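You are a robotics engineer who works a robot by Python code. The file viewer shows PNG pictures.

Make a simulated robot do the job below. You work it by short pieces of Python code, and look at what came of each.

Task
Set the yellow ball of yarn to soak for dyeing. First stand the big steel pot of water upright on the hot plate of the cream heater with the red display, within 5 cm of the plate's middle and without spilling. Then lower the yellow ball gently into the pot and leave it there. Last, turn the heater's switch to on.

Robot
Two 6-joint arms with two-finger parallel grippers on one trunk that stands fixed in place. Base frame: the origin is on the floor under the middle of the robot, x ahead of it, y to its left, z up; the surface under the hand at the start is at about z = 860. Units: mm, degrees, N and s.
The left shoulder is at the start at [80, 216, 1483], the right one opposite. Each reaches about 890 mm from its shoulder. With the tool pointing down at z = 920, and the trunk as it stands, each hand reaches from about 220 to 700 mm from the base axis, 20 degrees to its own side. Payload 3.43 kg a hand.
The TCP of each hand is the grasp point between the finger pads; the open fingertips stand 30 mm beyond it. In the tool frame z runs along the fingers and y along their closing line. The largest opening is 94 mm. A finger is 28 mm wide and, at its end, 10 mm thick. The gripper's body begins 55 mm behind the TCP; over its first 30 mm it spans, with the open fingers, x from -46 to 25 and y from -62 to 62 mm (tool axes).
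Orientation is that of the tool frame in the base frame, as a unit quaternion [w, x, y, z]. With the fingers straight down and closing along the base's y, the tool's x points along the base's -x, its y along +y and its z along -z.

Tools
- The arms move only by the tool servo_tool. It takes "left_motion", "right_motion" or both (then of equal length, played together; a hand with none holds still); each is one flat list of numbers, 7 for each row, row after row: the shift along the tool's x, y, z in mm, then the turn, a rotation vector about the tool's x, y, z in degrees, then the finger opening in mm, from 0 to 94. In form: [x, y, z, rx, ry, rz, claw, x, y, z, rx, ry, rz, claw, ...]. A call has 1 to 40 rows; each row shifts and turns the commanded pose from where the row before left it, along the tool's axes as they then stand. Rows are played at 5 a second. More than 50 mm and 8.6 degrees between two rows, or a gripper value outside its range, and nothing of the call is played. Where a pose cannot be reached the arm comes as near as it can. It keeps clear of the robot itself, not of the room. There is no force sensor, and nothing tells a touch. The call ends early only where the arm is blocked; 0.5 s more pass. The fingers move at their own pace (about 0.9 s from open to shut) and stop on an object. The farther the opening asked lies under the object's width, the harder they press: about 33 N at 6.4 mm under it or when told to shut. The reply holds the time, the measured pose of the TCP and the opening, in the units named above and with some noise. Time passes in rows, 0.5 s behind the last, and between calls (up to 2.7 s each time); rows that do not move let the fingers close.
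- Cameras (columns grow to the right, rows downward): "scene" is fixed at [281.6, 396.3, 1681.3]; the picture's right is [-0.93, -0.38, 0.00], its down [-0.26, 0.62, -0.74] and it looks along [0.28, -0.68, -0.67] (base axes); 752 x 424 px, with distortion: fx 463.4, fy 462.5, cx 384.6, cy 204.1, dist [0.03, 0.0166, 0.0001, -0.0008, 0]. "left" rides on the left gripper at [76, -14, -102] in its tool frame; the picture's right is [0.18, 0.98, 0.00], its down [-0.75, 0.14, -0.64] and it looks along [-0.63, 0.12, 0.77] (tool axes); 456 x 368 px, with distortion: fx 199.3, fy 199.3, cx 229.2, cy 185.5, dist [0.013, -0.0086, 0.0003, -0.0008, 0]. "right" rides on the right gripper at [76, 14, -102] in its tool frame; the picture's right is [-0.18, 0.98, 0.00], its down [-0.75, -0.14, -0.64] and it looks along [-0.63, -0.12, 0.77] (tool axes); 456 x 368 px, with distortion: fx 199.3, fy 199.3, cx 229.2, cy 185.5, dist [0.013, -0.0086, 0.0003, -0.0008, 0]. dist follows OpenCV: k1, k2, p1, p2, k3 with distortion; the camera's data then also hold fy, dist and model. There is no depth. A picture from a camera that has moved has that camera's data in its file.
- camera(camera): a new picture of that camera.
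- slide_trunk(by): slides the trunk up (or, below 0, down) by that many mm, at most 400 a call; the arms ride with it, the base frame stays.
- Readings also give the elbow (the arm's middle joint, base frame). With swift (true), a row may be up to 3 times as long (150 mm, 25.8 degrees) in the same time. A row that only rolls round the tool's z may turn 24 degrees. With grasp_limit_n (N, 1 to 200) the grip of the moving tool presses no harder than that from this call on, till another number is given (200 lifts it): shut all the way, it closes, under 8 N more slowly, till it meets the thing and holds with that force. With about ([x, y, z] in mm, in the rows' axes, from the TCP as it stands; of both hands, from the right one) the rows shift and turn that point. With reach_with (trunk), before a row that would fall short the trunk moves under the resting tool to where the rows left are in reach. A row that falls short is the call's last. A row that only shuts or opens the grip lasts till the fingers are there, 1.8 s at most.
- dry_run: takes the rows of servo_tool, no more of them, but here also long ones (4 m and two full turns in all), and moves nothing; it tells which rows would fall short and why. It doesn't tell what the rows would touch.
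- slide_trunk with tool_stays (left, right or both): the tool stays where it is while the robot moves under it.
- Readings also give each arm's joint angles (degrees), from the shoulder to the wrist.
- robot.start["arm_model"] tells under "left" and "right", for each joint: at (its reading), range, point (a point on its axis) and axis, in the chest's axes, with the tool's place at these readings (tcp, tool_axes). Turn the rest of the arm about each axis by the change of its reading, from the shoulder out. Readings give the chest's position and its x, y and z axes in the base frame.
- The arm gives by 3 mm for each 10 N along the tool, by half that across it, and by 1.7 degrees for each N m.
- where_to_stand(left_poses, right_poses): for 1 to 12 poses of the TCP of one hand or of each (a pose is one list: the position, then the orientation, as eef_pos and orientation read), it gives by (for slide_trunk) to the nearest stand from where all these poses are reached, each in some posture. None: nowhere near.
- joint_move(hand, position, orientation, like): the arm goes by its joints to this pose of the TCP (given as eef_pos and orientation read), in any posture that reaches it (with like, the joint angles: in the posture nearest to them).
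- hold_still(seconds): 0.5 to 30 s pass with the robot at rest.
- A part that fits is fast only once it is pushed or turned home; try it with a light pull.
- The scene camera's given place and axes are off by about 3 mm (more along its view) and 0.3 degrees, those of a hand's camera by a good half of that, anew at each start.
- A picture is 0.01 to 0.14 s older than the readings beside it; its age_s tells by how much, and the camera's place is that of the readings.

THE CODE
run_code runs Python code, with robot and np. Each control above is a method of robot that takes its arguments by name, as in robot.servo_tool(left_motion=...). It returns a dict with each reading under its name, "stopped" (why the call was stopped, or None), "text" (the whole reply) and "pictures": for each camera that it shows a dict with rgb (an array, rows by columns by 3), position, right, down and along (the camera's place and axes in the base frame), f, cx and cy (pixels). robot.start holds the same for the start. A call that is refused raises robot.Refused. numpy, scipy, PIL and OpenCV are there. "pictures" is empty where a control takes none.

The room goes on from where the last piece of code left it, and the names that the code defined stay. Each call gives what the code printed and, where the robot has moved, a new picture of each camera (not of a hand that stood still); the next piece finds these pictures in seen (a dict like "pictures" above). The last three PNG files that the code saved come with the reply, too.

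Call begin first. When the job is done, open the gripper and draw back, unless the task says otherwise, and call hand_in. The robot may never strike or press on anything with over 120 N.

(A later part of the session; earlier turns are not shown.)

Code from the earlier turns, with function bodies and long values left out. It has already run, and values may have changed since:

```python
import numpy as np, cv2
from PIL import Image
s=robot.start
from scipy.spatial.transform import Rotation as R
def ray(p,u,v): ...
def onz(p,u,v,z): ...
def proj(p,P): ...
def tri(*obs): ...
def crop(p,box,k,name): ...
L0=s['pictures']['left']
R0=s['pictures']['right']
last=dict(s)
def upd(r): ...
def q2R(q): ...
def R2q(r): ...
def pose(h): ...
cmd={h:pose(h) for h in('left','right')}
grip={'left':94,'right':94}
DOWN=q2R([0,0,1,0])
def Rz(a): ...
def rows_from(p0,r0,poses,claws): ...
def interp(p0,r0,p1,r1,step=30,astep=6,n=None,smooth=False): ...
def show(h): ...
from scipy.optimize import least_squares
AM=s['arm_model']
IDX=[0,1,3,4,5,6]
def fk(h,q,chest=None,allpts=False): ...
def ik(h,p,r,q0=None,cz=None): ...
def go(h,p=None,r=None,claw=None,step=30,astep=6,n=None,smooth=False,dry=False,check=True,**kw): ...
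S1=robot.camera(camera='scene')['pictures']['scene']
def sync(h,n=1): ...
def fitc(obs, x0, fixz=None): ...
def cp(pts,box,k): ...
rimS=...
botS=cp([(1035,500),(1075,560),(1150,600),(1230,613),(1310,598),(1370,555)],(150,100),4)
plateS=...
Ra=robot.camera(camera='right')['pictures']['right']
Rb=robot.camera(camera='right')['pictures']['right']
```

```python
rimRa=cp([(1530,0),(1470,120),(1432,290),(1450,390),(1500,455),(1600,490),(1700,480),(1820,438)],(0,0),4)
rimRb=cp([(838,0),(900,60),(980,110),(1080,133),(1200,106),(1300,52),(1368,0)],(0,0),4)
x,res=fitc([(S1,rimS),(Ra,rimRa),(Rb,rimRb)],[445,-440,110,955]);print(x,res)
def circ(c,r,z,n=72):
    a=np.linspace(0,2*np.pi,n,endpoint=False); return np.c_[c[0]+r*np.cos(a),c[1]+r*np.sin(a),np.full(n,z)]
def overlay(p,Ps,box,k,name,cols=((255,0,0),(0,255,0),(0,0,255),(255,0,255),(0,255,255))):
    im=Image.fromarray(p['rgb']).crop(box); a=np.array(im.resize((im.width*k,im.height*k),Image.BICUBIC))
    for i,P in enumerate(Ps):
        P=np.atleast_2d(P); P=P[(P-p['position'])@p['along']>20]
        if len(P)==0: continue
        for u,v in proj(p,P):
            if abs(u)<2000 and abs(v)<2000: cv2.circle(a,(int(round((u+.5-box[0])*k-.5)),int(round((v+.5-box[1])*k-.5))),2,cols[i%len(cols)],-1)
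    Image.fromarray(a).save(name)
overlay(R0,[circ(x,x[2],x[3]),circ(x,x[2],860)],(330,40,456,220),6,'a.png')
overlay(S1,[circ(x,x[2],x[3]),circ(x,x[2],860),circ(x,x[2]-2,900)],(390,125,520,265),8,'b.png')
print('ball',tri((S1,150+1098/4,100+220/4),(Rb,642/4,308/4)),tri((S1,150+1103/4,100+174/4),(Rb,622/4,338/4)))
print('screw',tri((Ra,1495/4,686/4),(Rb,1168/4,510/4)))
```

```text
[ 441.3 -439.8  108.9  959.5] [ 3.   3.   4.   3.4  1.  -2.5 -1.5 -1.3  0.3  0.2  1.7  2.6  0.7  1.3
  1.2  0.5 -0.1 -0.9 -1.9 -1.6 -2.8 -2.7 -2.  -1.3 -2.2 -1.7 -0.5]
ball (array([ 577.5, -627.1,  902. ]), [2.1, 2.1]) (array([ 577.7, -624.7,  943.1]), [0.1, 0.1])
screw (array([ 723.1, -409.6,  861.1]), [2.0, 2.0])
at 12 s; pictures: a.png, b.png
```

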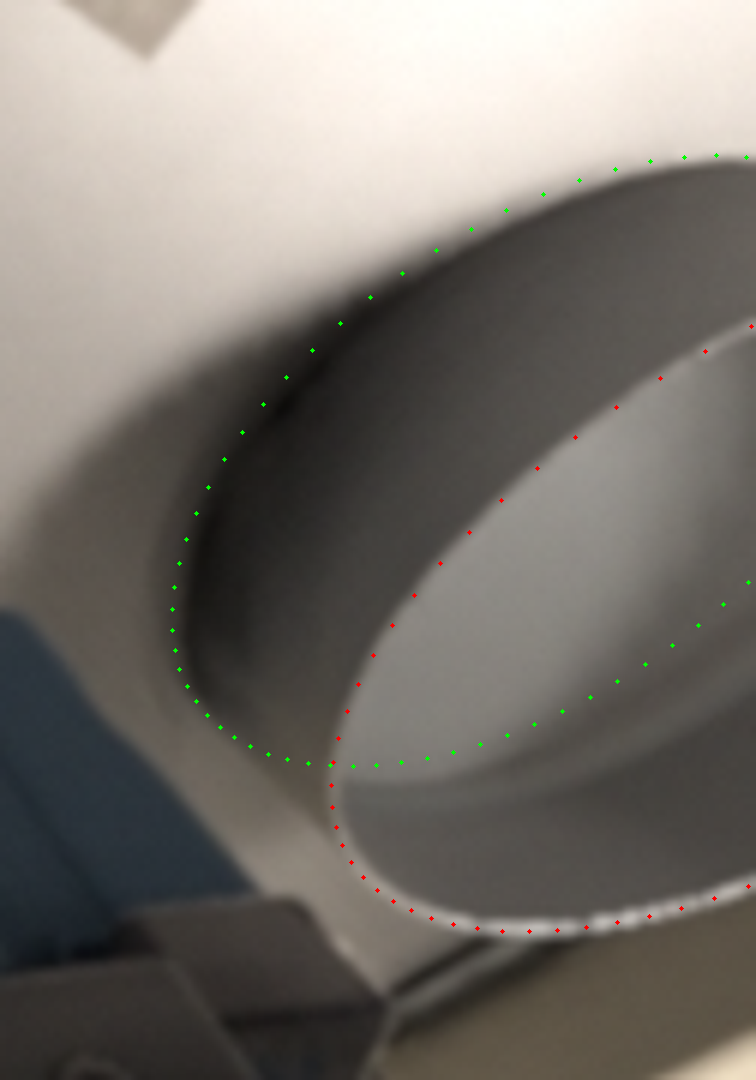

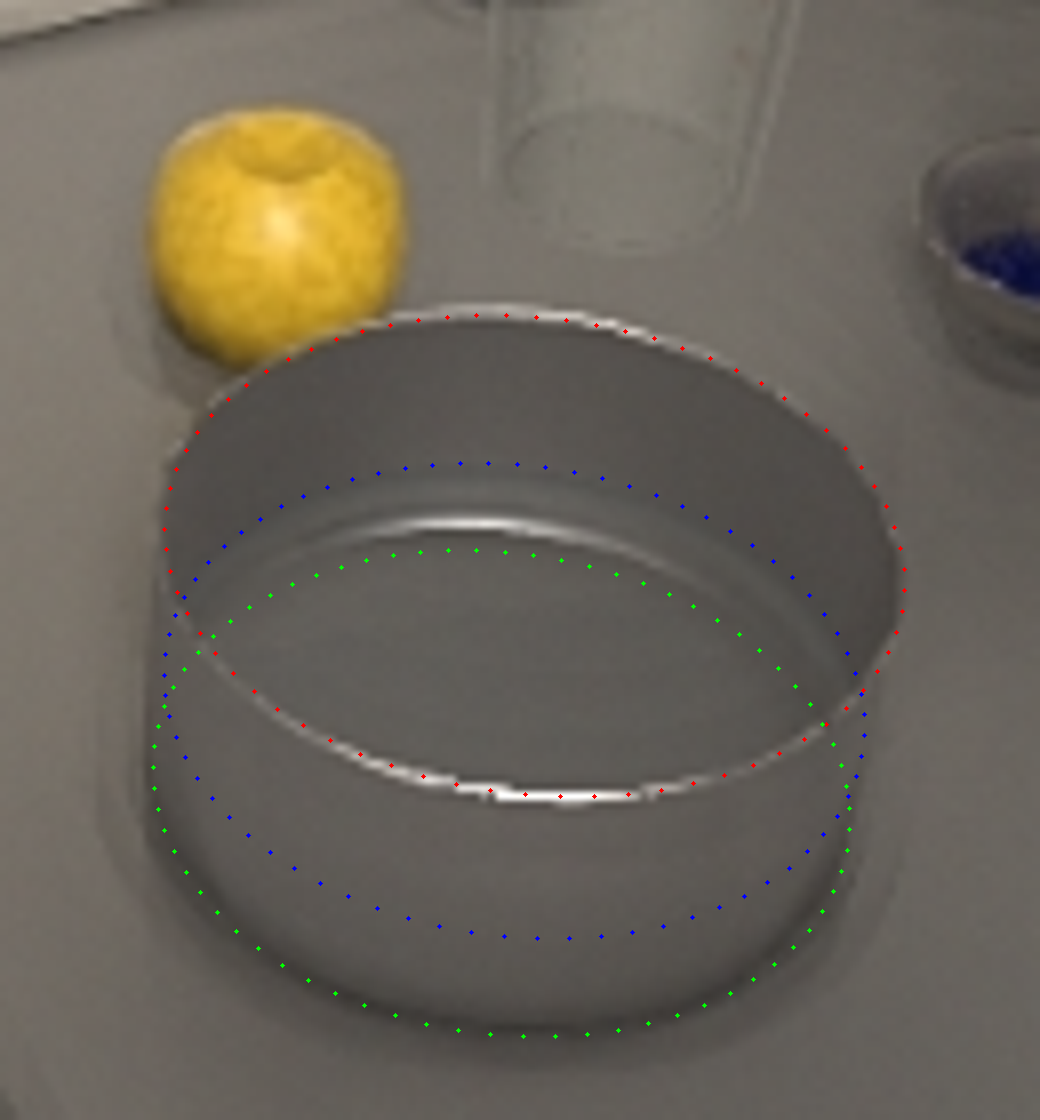

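```python
POT=np.array([441.3,-439.8]);PR=108.5;PZ=959.5
crop(L0,(0,0,300,240),5,'a.png')
crop(S1,(170,165,410,350),7,'b.png')
crop(Rb,(300,0,456,240),5,'c.png')
```

```text
at 12 s; pictures: a.png, b.png, c.png
```

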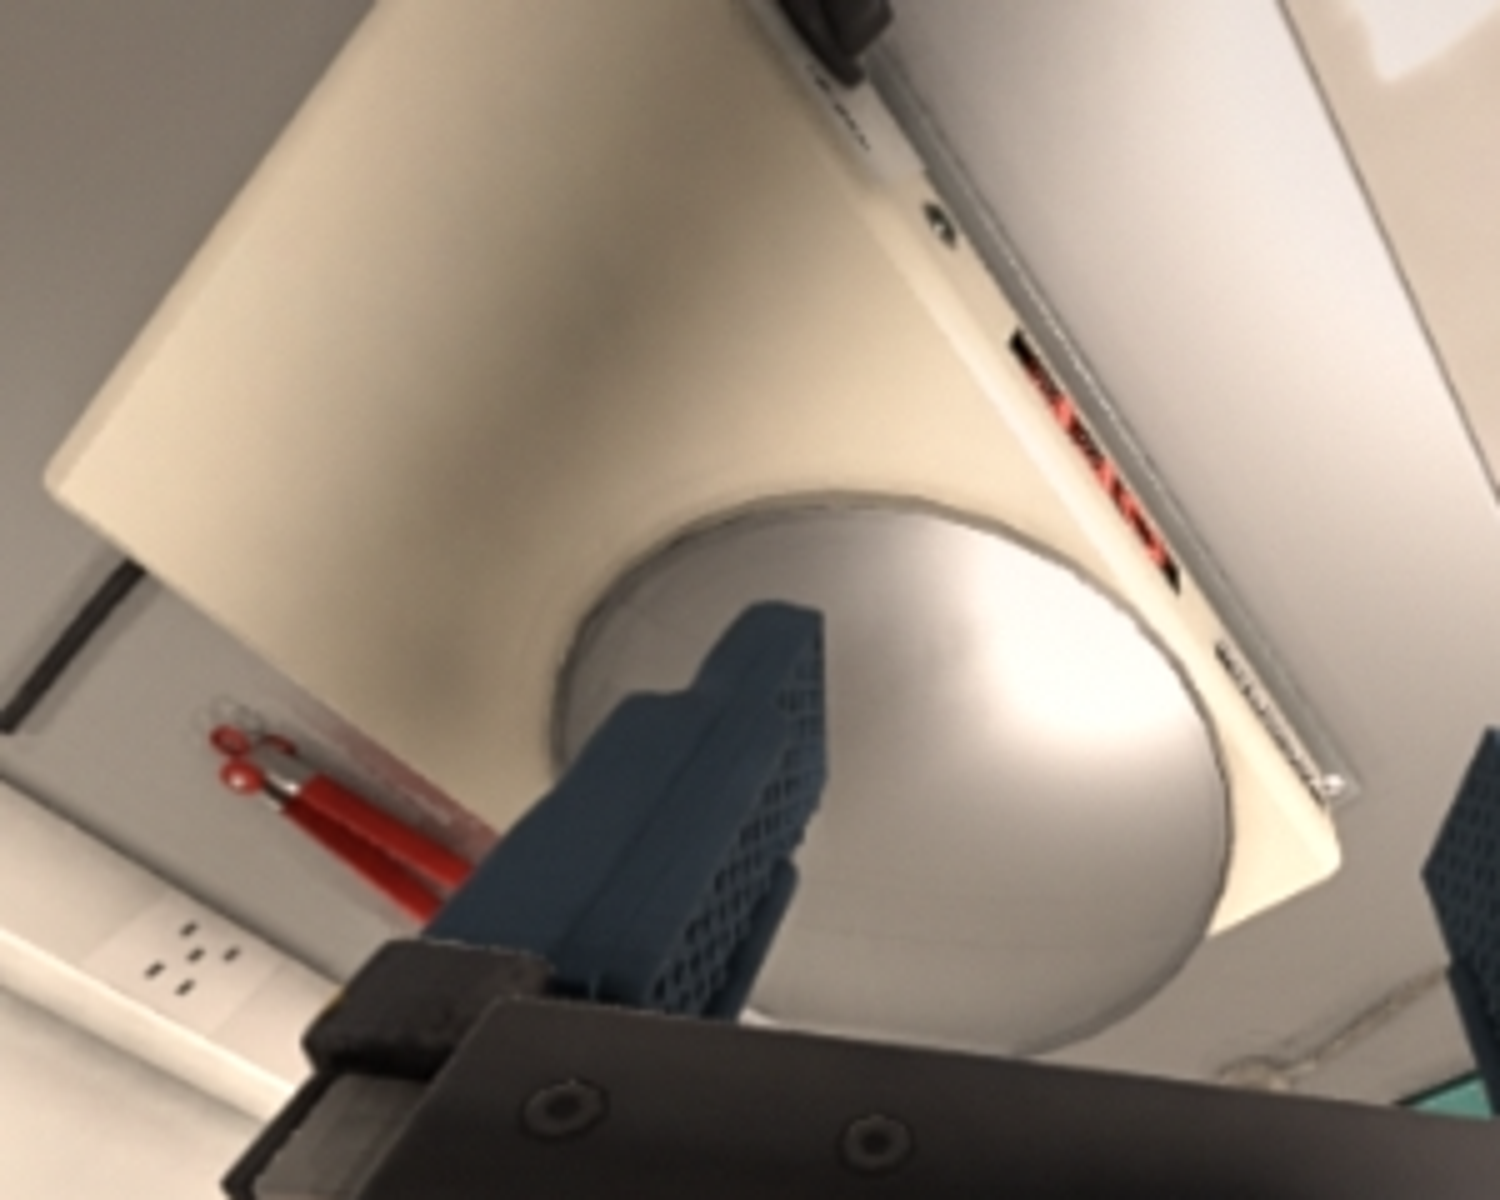

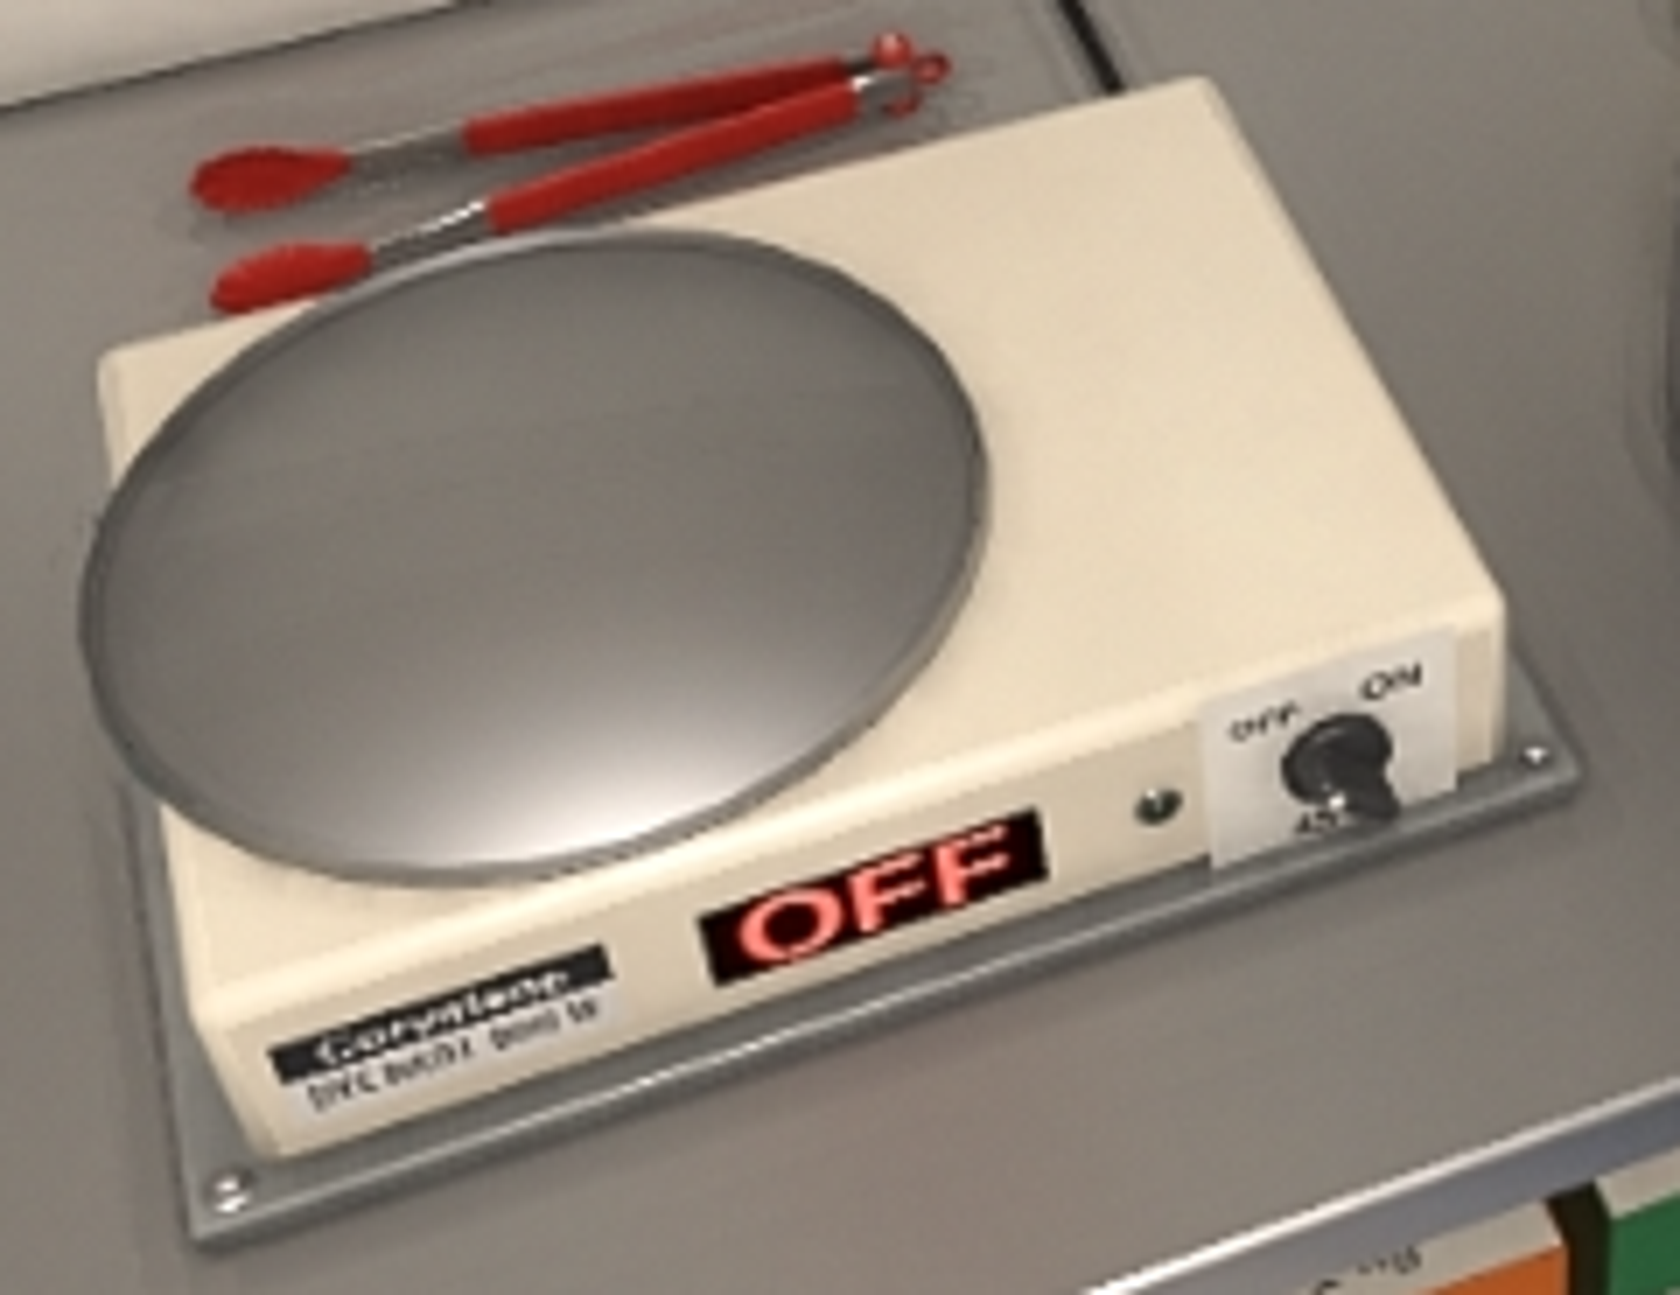

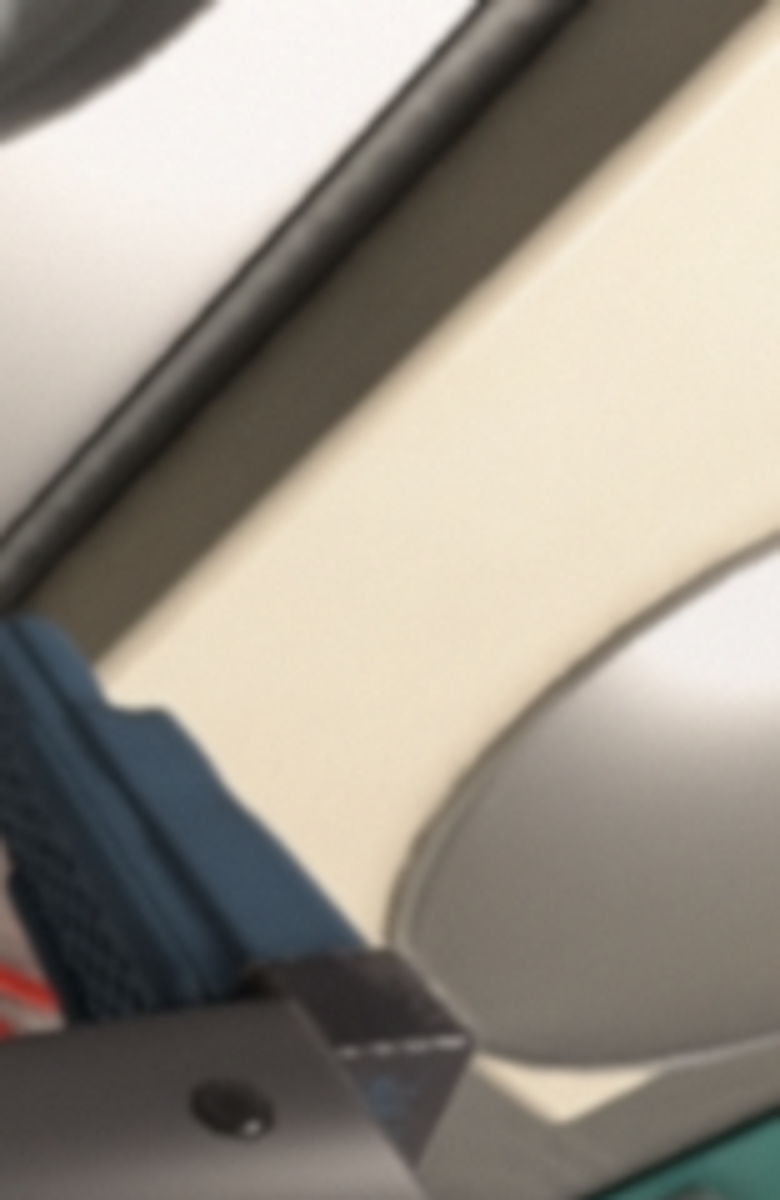

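```python
pS=cp([(84,620),(130,490),(260,350),(430,265),(620,232),(800,265),(930,360),(985,480),(930,640),(780,780),(600,860),(450,880),(280,850),(140,760)],(170,165),7)
pL=cp([(555,730),(590,610),(680,535),(820,497),(950,510),(1080,575),(1180,680),(1230,800),(1210,935),(1130,1015),(1040,1052)],(0,0),5)
pR=cp([(780,543),(650,615),(520,725),(425,840),(395,930),(480,1050),(580,1066),(700,1056)],(300,0),5)
xp,res=fitc([(S1,pS),(L0,pL),(Rb,pR)],[811,-116,135,950]);print(xp,res)
xp2,res=fitc([(L0,pL),(Rb,pR)],[811,-116,135,950]);print(xp2,res)
def T2(a,b): 
    return tri((S1,*cp([a],(170,165),7)[0]),(L0,*cp([b],(0,0),5)[0]))
print('lamp',T2((1157,805),(940,225)))
print('disp TR',T2((1036,810),(1010,345)),'BR',T2((1049,875),(1022,328)))
print('screw FL',T2((228,1190),(1328,783)))
print('top BR',T2((1200,78),(50,483)),'top FL',T2((197,1010),(1338,862)))
overlay(S1,[circ(xp,xp[2],xp[3])],(170,165,410,350),6,'a.png')
overlay(L0,[circ(xp,xp[2],xp[3])],(0,0,300,240),4,'b.png')
```

```text
[ 810.  -126.6  133.3  952.3] [ 3.   2.1  4.1  4.7  3.7 -1.3 -5.4 -3.4 -4.9 -3.8 -1.1 -0.4 -1.2  0.
 -1.4  1.6  2.3  3.7  4.7  2.9  0.8  1.1  2.  -1.  -3.5 -0.6  1.1 -0.1
  1.4  0.4 -4.1 -5.1 -2.3]
[ 807.  -125.8  133.1  952.2] [-1.1  0.7  0.4  1.1  1.7 -0.  -1.7 -0.5  2.1  0.5 -1.  -2.9 -0.5 -0.8
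  1.8  1.9 -0.9 -1.6  0.9]
lamp (array([ 604.3, -126.3,  915.9]), [3.0, 3.0])
disp TR (array([ 629.7, -101.4,  930. ]), [3.1, 3.1]) BR (array([ 629. , -100.8,  900.4]), [2.5, 2.5])
screw FL (array([802.4,  63.3, 866.7]), [5.2, 5.2])
top BR (array([ 690.8, -339.1, 1008.5]), [1.5, 1.5]) top FL (array([795.3,  54.2, 944.2]), [5.2, 5.2])
at 12 s; pictures: a.png, b.png
```

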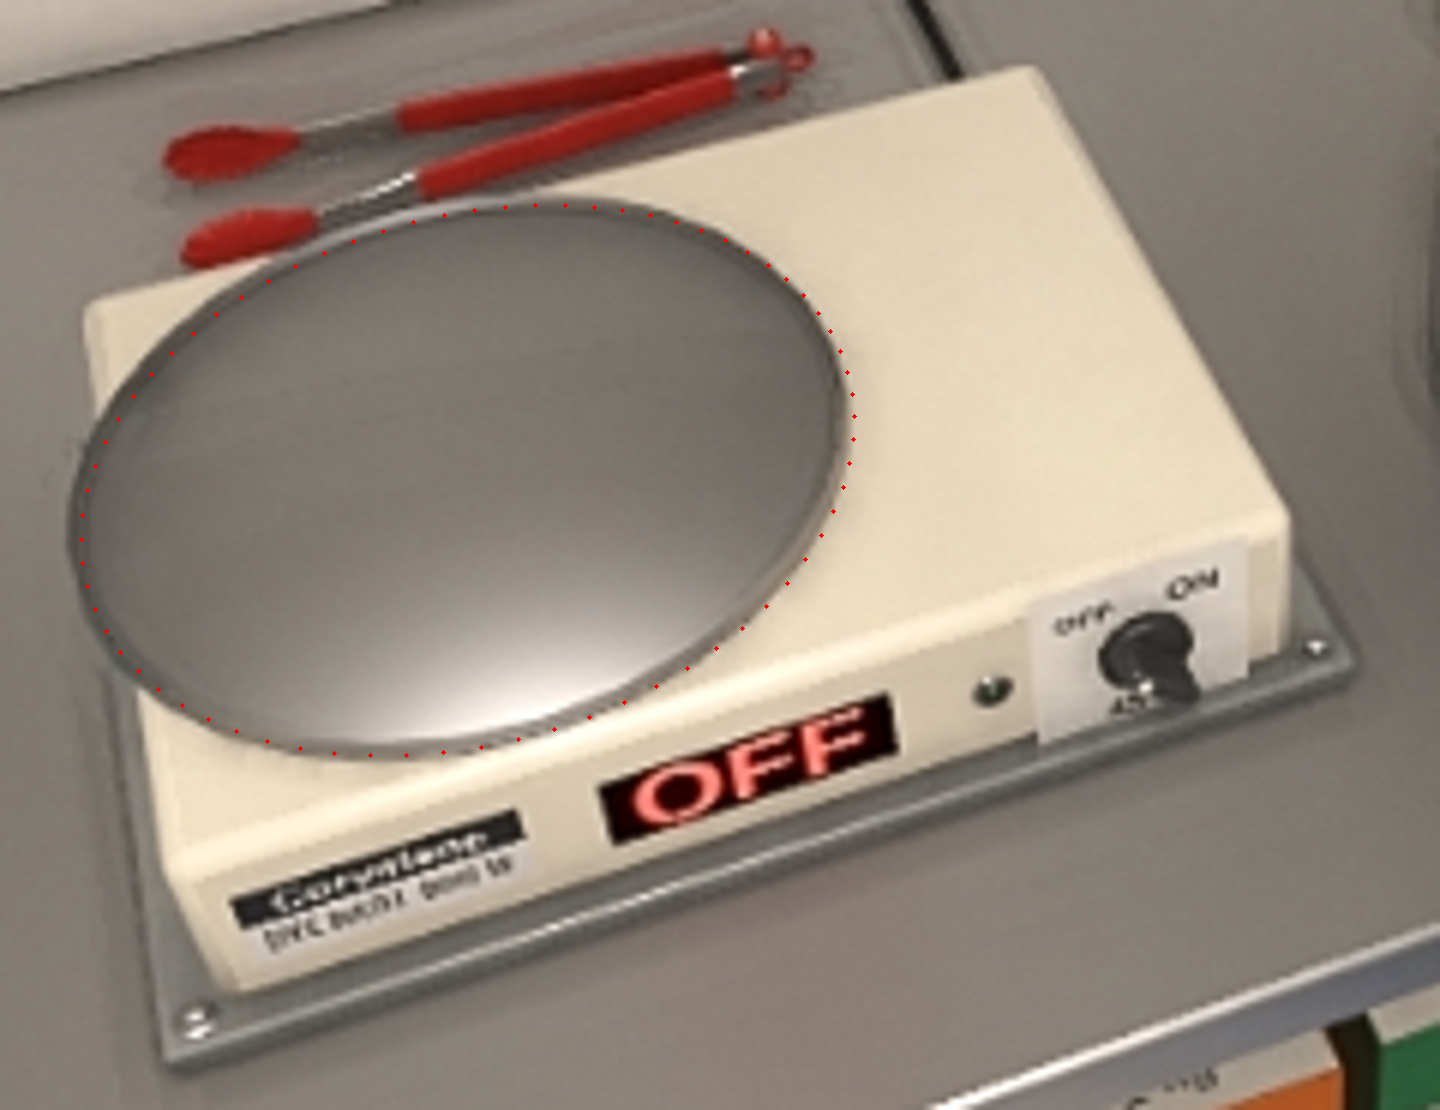

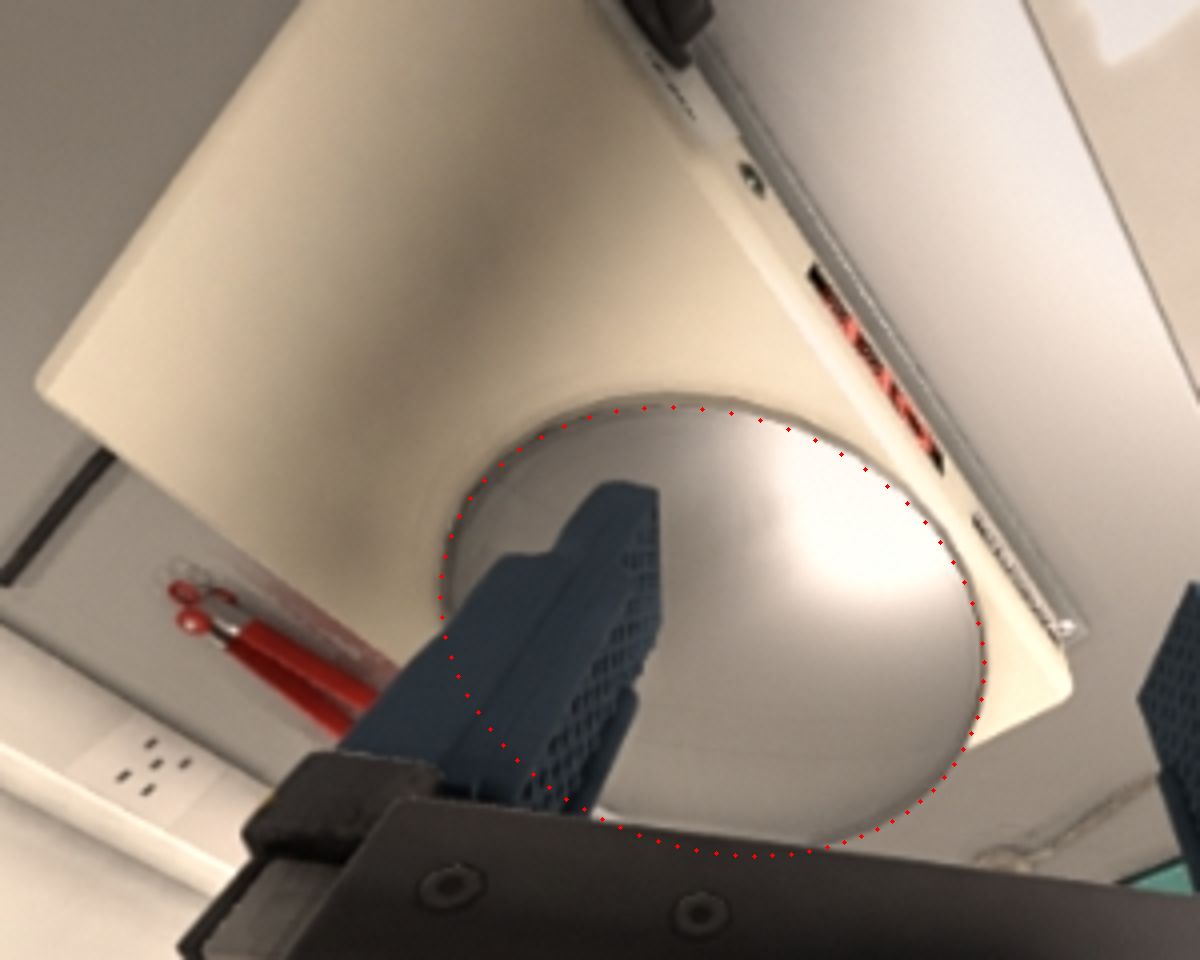

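```python
PLATE=np.array([808.,-126.])
def ori(az,t,roll=0): return Rz(az)*R.from_euler('y',-t,degrees=True)*DOWN*Rz(roll)
def gp(c,z,az,h,rad=PR):
    sg=1 if h=='left' else -1; a=np.radians(az)
    return np.array([c[0]-sg*rad*np.sin(a),c[1]+sg*rad*np.cos(a),z])
np.set_printoptions(precision=1,suppress=True,linewidth=170)
for cz in (1400,1330):
  for t in (35,45):
    print('cz',cz,'t',t)
    for nm,c,z,azs in (('pick',POT,950,(-45,-55)),('lift',POT,1080,(-50,)),('over',PLATE,1080,(-10,)),('place',PLATE,1045,(-10,-20))):
        for az in azs:
            o=[ik(h,gp(c,z,az,h),ori(az,t),q0=[0,40,0,60,0,-60,0],cz=cz) for h in('left','right')]
            print(' ',nm,az,o[0][0][IDX],round(o[0][1],1),o[1][0][IDX],round(o[1][1],1))
```

```text
cz 1400 t 35
  pick -45 [-54.5  49.1  34.2  -7.2 -49.   12.5] 0.0 [ 47.4  -7.8 119.3   1.4 -76.5  -2.3] 0.0
  pick -55 [-52.5  59.8  12.5   2.4 -36.8  -4. ] 3.2 [ 43.  -10.6 121.8  -7.  -77.   11.4] 0.0
  lift -50 [-53.4  50.2  55.6  -2.1 -70.9   3.5] 0.0 [  45.4    1.3  136.1   -2.7 -102.6    3.2] 0.0
  over -10 [-18.8  68.7  18.1  -6.4 -52.3  11.2] 0.0 [ -0.2  45.   65.7  -6.  -76.2   9.9] 0.0
  place -10 [-18.8  68.2  12.5  -6.9 -45.   12. ] 6.3 [ -0.3  43.6  61.9  -6.2 -71.1  10.4] 0.0
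  place -20 [-17.   68.   12.5   2.3 -41.7  -4.1] 20.3 [ -2.7  41.2  66.4 -13.2 -75.2  22.4] 0.0
cz 1400 t 45
  pick -45 [-54.9  41.6  44.4 -10.5 -42.   14.9] 0.0 [ 47.7 -13.  119.8   2.1 -61.8  -2.9] 0.0
  pick -55 [-52.4  47.6  33.    3.2 -35.7  -4.5] 0.0 [ 41.7 -15.7 122.  -10.5 -62.5  14.4] 0.0
  lift -50 [-53.6  43.6  64.1  -2.8 -62.8   3.8] 0.0 [ 44.9  -5.5 138.4  -3.6 -88.    3.8] 0.0
  over -10 [-19.2  55.4  41.3  -8.2 -52.3  11.6] 0.0 [ -0.7  39.   72.6  -8.2 -67.4  10.8] 0.0
  place -10 [-19.2  56.2  33.4  -9.2 -45.3  13. ] 0.0 [ -0.7  37.6  68.7  -8.6 -62.2  11.7] 0.0
  place -20 [-16.9  66.2  12.5   3.9 -33.1  -5.5] 4.7 [ -3.8  35.7  72.2 -18.1 -66.5  24.7] 0.0
cz 1330 t 35
  pick -45 [-54.5  46.9  51.2  -6.  -63.6  10.5] 0.0 [ 47.4  -3.5 128.4   1.4 -90.   -2. ] 0.0
  pick -55 [-52.5  51.9  41.6   1.7 -58.5  -3. ] 0.0 [ 43.   -6.1 131.1  -6.8 -90.6   9.8] 0.0
  lift -50 [-53.4  53.9  61.2  -2.  -80.2   3.1] 0.0 [  45.3   10.   141.6   -3.  -115.     2.5] 5.8
  over -10 [-18.8  66.7  34.9  -5.5 -66.9   9.4] 0.0 [ -0.2  49.3  70.6  -5.9 -85.3   8.9] 0.0
  place -10 [-18.8  66.1  29.8  -5.8 -61.3  10. ] 0.0 [ -0.2  46.9  68.5  -5.9 -80.9   9.4] 0.0
  place -20 [-17.   74.1  12.5   2.2 -50.   -3.8] 7.5 [ -2.7  44.8  72.7 -12.8 -84.8  20.1] 0.0
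cz 1330 t 45
  pick -45 [-54.9  40.4  59.2  -8.5 -55.3  11.9] 0.0 [ 47.6  -9.6 129.8   1.9 -75.3  -2.4] 0.0
  pick -55 [-52.4  44.4  51.8   2.4 -51.3  -3.4] 0.0 [ 41.7 -12.3 132.2  -9.6 -76.   11.8] 0.0
  lift -50 [-53.6  47.3  70.1  -2.7 -72.5   3.3] 0.0 [  44.9    4.4  144.6   -3.7 -104.1    2.7] 0.0
  over -10 [-19.2  57.3  50.1  -7.3 -63.    9.9] 0.0 [ -0.7  43.2  78.1  -7.8 -76.9   9.4] 0.0
  place -10 [-19.2  55.9  46.5  -7.7 -58.   10.6] 0.0 [ -0.7  40.9  75.7  -7.9 -72.3  10.1] 0.0
  place -20 [-16.9  61.8  34.6   2.8 -51.5  -4. ] 0.0 [ -3.8  39.2  78.9 -17.1 -76.3  21.5] 0.0
at 12 s; pictures: none, as the robot has not moved
```

```python
sync('left')
go('left',[600,200,1170],ori(-10,25),step=40)
go('left',[500,-20,1150],ori(-45,45),step=40)
La=robot.camera(camera='left')['pictures']['left']
go('left',[490,-60,1020],ori(-45,45))
Lb=robot.camera(camera='left')['pictures']['left']
crop(La,(0,0,456,260),4,'a.png');crop(Lb,(0,0,456,260),4,'b.png')
```

```text
left pos [ 599.4  201.5 1169.3] cmd [ 600.  200. 1170.] rot err [-0.2  0.1 -0.2] w 93.9 J [0.1, 23.4, 0.0, 109.9, 4.7, -108.6, -7.7] elb [257.1, 216.6, 1165.1] chest z 1481.1
left pos [ 500.4  -18.7 1151.4] cmd [ 500.  -20. 1150.] rot err [-0.   0.2  0.1] w 93.9 J [-22.5, 5.8, 0.0, 123.1, 15.8, -86.4, -17.2] elb [146.9, 186.0, 1124.1] chest z 1481.1
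left pos [ 490.3  -59.4 1020.6] cmd [ 490.  -60. 1020.] rot err [-0.   0.2  0.1] w 93.9 J [-29.2, -0.1, 0.0, 104.9, 12.8, -61.6, -17.3] elb [111.9, 197.6, 1117.4] chest z 1481.1
at 18 s; pictures: scene, left, a.png, b.png
```

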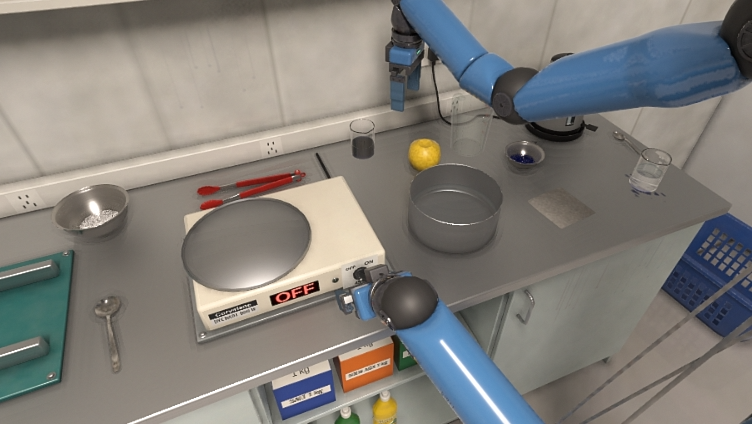

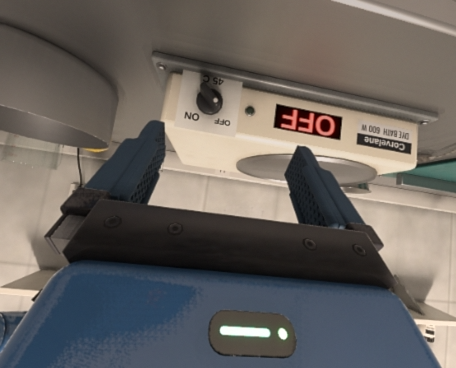

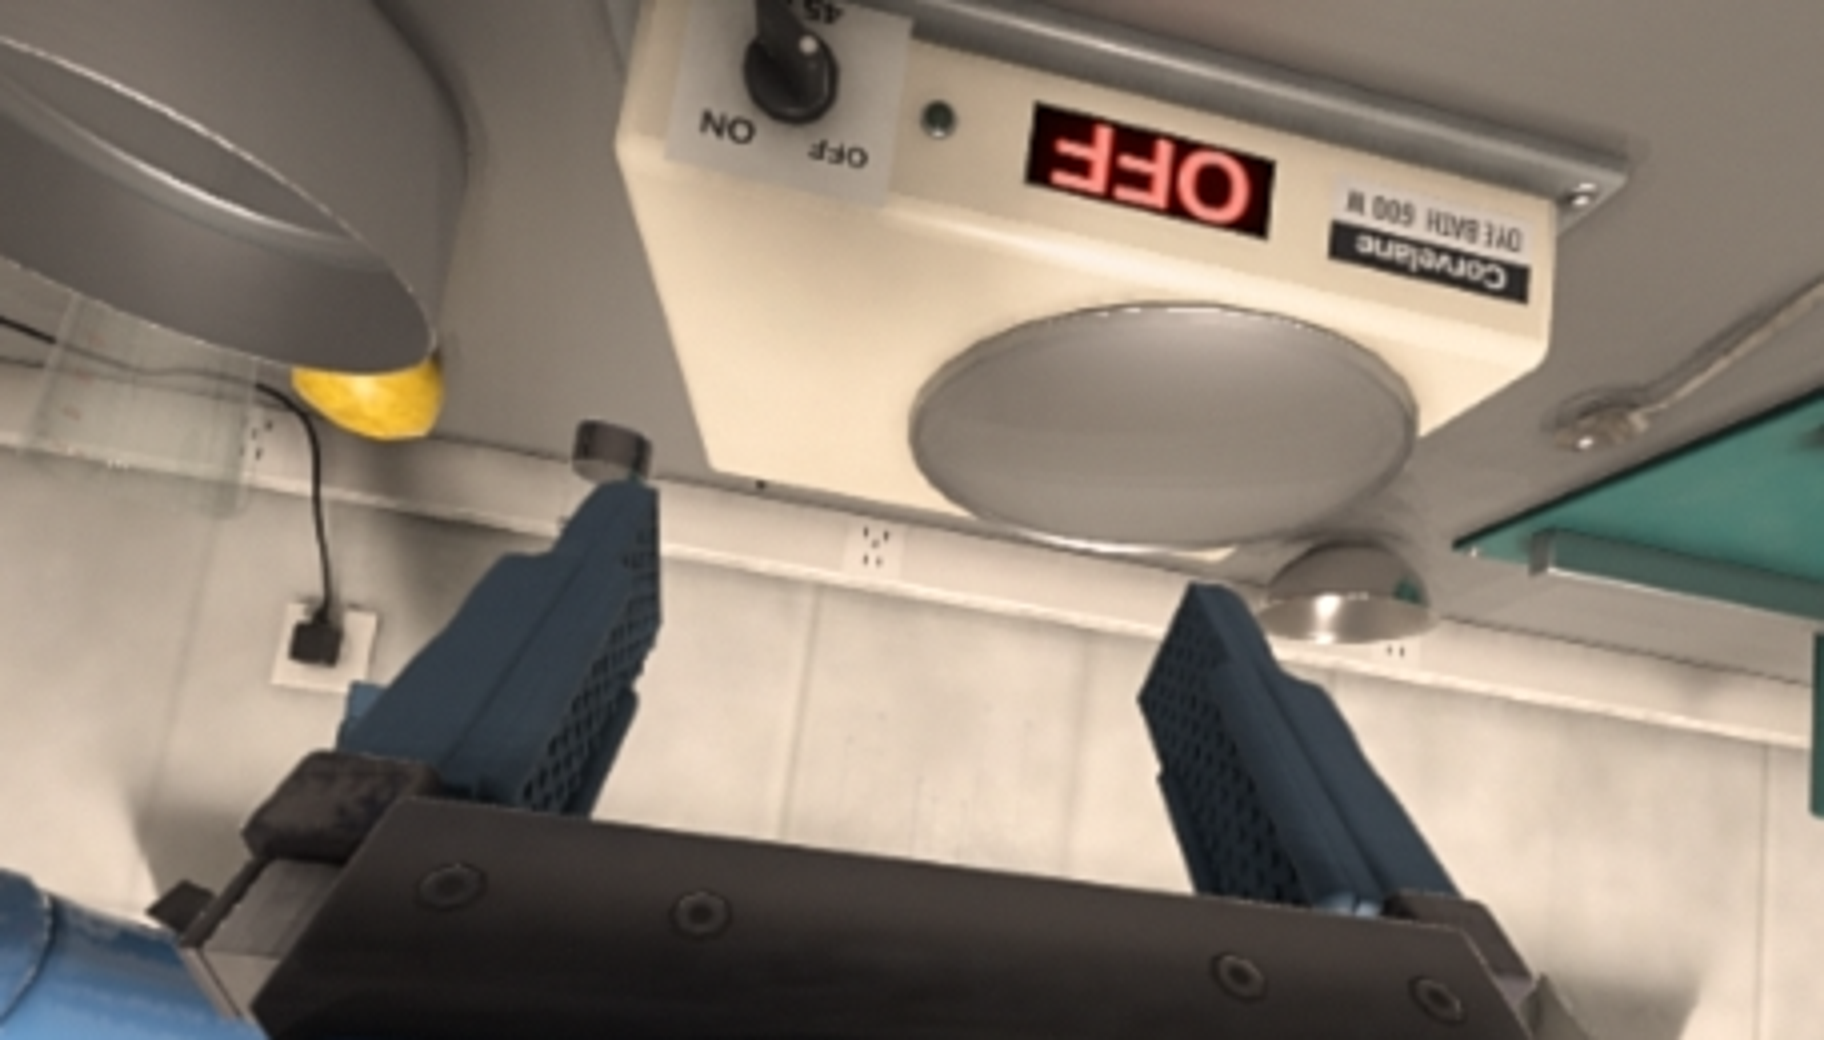

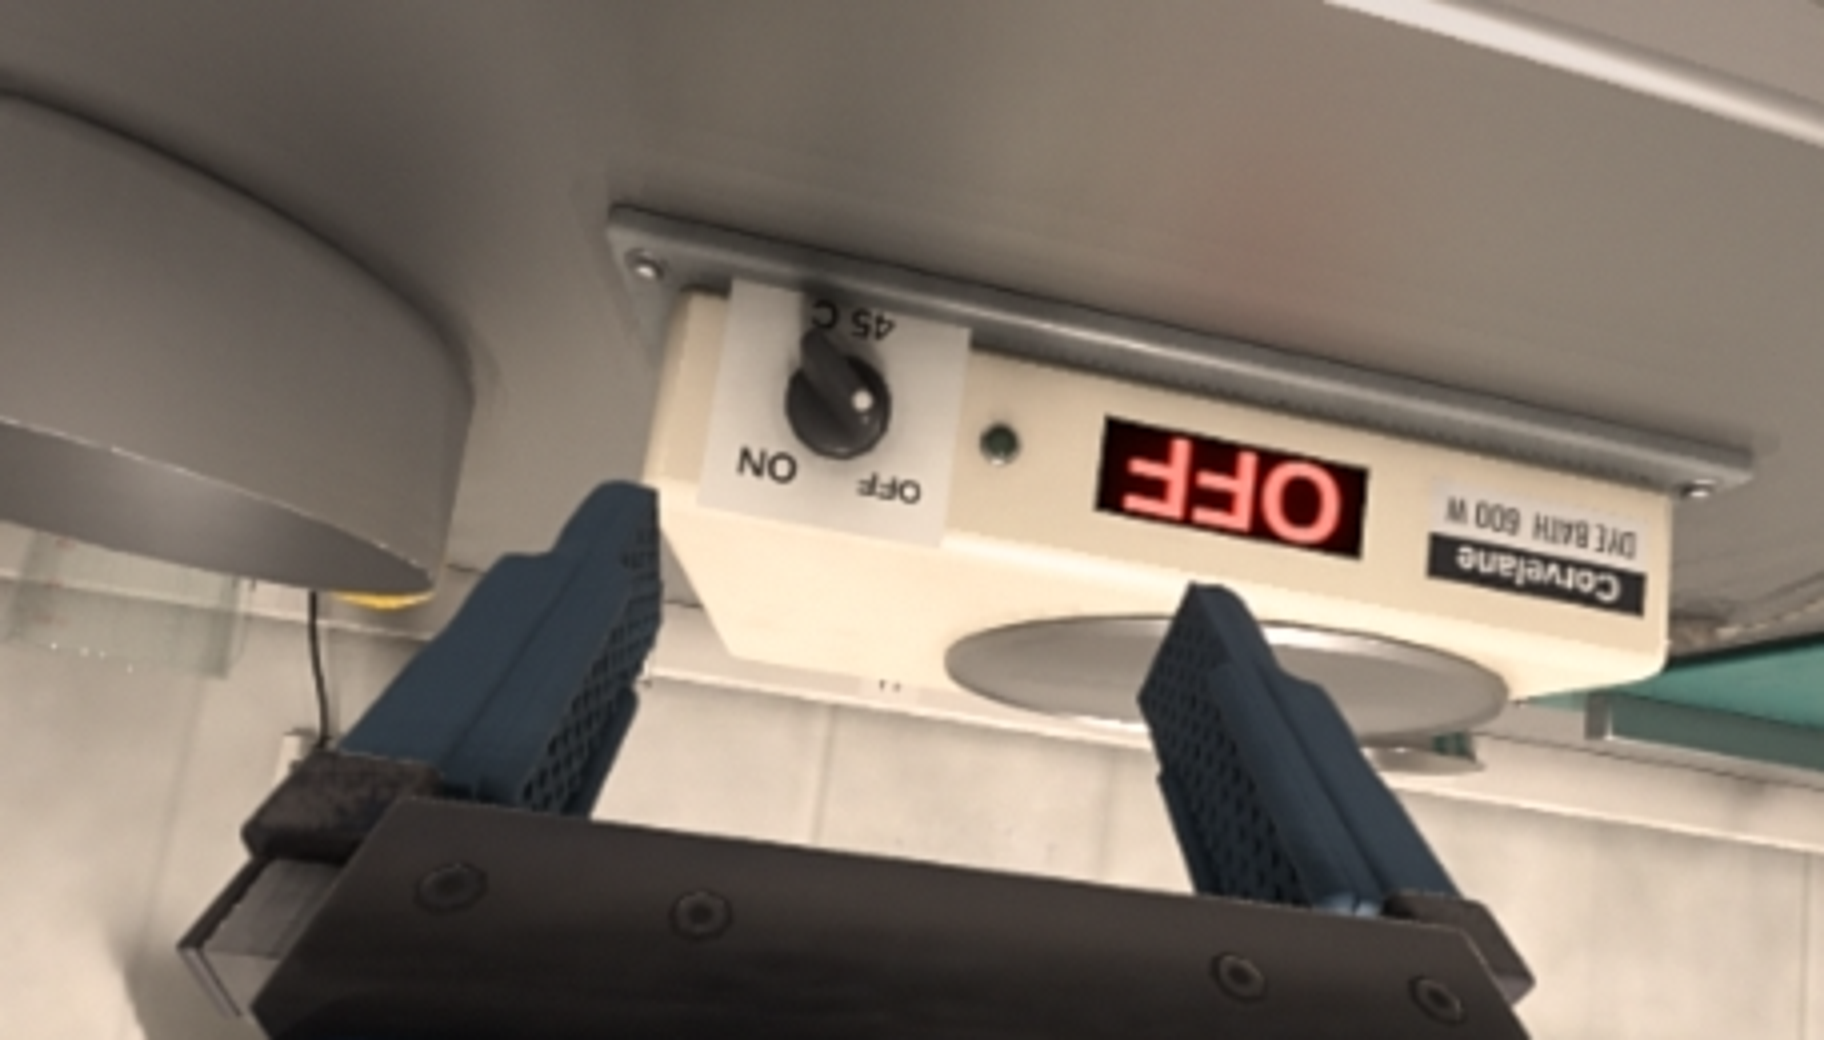

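```python
def T(*a): # (cam,(u,v),box,k)
    return tri(*[(c,*cp([uv],b,k)[0]) for c,uv,b,k in a])
O=(0,0)
print('lamp',T((La,(938,118),O,4),(Lb,(999,443),O,4),(L0,(940,225),O,5)))
print('dTR',T((La,(1025,183),O,4),(Lb,(1094,510),O,4),(L0,(1010,345),O,5)))
print('dBR',T((La,(1035,101),O,4),(Lb,(1106,415),O,4),(L0,(1022,328),O,5)))
print('dTL',T((La,(1268,240),O,4),(Lb,(1361,559),O,4),(L0,(1176,590),O,5)))
print('dBL',T((La,(1276,159),O,4),(Lb,(1368,466),O,4)))
print('screwFL',T((La,(1581,197),O,4),(Lb,(1698,488),O,4),(L0,(1328,783),O,5)))
print('knob base',T((La,(790,75),O,4),(Lb,(838,407),O,4)))
print('ON',T((La,(727,127),O,4),(Lb,(767,465),O,4)),'OFF',T((La,(838,155),O,4),(Lb,(889,489),O,4)))
pLa=cp([(912,435),(945,368),(1030,322),(1150,304),(1290,320),(1385,368),(1417,432),(1380,487),(1280,532),(1150,552),(1040,540),(950,497)],O,4)
pLb=cp([(946,660),(985,632),(1070,618),(1170,616),(1300,624),(1430,652),(1506,695),(1470,725),(1390,738),(1130,724),(1010,698)],O,4)
for o in ([(La,pLa),(Lb,pLb)],[(La,pLa),(Lb,pLb),(L0,pL),(Rb,pR)]):
    print(fitc(o,[811,-116,135,950]))
rimLa=cp([(5,40),(120,88),(240,152),(350,225),(415,295),(433,345),(400,371),(320,368),(200,343),(80,295)],O,4)
rimLb=cp([(5,420),(150,458),(300,510),(400,555),(432,585),(380,594),(250,582),(120,553)],O,4)
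print(fitc([(La,rimLa),(Lb,rimLb),(Ra,rimRa),(Rb,rimRb)],[445,-440,110,955]))
print(fitc([(La,rimLa),(Lb,rimLb)],[445,-440,110,955]))
crop(Lb,(170,60,260,145),12,'a.png')
crop(La,(215,60,365,150),10,'b.png')
```

```text
lamp (array([ 602. , -128.7,  910.4]), [0.8, 0.5, 0.4])
dTR (array([ 626.9, -103.3,  927.6]), [0.6, 0.2, 0.5])
dBR (array([ 627.2, -103.2,  893.6]), [1.0, 0.2, 1.1])
dTL (array([694.4, -34.5, 927.9]), [0.7, 1.1, 1.8])
dBL (array([694.8, -33.9, 893.8]), [0.1, 0.1])
screwFL (array([792.6,  61. , 874.4]), [0.7, 0.8, 1.4])
knob base (array([ 558.7, -162.4,  913.2]), [0.5, 0.5])
ON (array([ 548.2, -179.3,  934.4]), [0.4, 0.4]) OFF (array([ 576.8, -151.9,  934.3]), [0.3, 0.3])
(array([ 803.5, -125. ,  135. ,  953.2]), array([-3.8, -1.2,  1.8,  1.2, -0.6, -3.2, -4. , -5.3, -6.3,  4.2,  6.9, -1.5, -3.1,  0.5,  3.9,  4.3,  4.9, -1.4, -3.5,  2.3, 10.9, -0.4, -6.5]))
(array([ 805.5, -125.4,  134.3,  952.8]), array([-2.1,  0.8,  3.9,  3.2,  1.1, -2. , -3.2, -5.1, -6.6,  4. ,  7.1, -0.5, -1.5,  2. ,  5.3,  5.6,  6. , -0.4, -2.6,  3.3, 12.1,  1.1, -4.9, -2.4, -1.1, -1.7, -1.2,
       -0.7, -2.5, -4.1, -2.6,  0.4, -0.7, -1.9, -4.6, -1.8, -1.6,  1.5,  1.8, -1. , -2.1,  0. ]))
(array([ 436.6, -437.3,  110.6,  960.4]), array([ 0.3,  0.3,  1.2,  3.8,  1.2, -0.2, -3.4, -9.3, -4.5, -7.6, -3.6,  0.7,  0.2, -0.2, -1.5, -5.9,  8. ,  3.2, -0.5,  1.4,  3.2,  3.5,  3.3,  2.2,  0.3, -0.9,  0.3,
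        0.7,  1.5,  2. ,  0.3, -0.2,  0.1]))
(array([ 435.4, -427.7,  107.6,  962.5]), array([-2.4, -2.5, -1.5,  1.8,  0.5,  1. , -0. , -3.9,  1.9, -1.2, -1.1,  3.2,  2.7,  1.8, -0.4, -6.2,  5.7,  0.7]))
at 18 s; pictures: a.png, b.png
```

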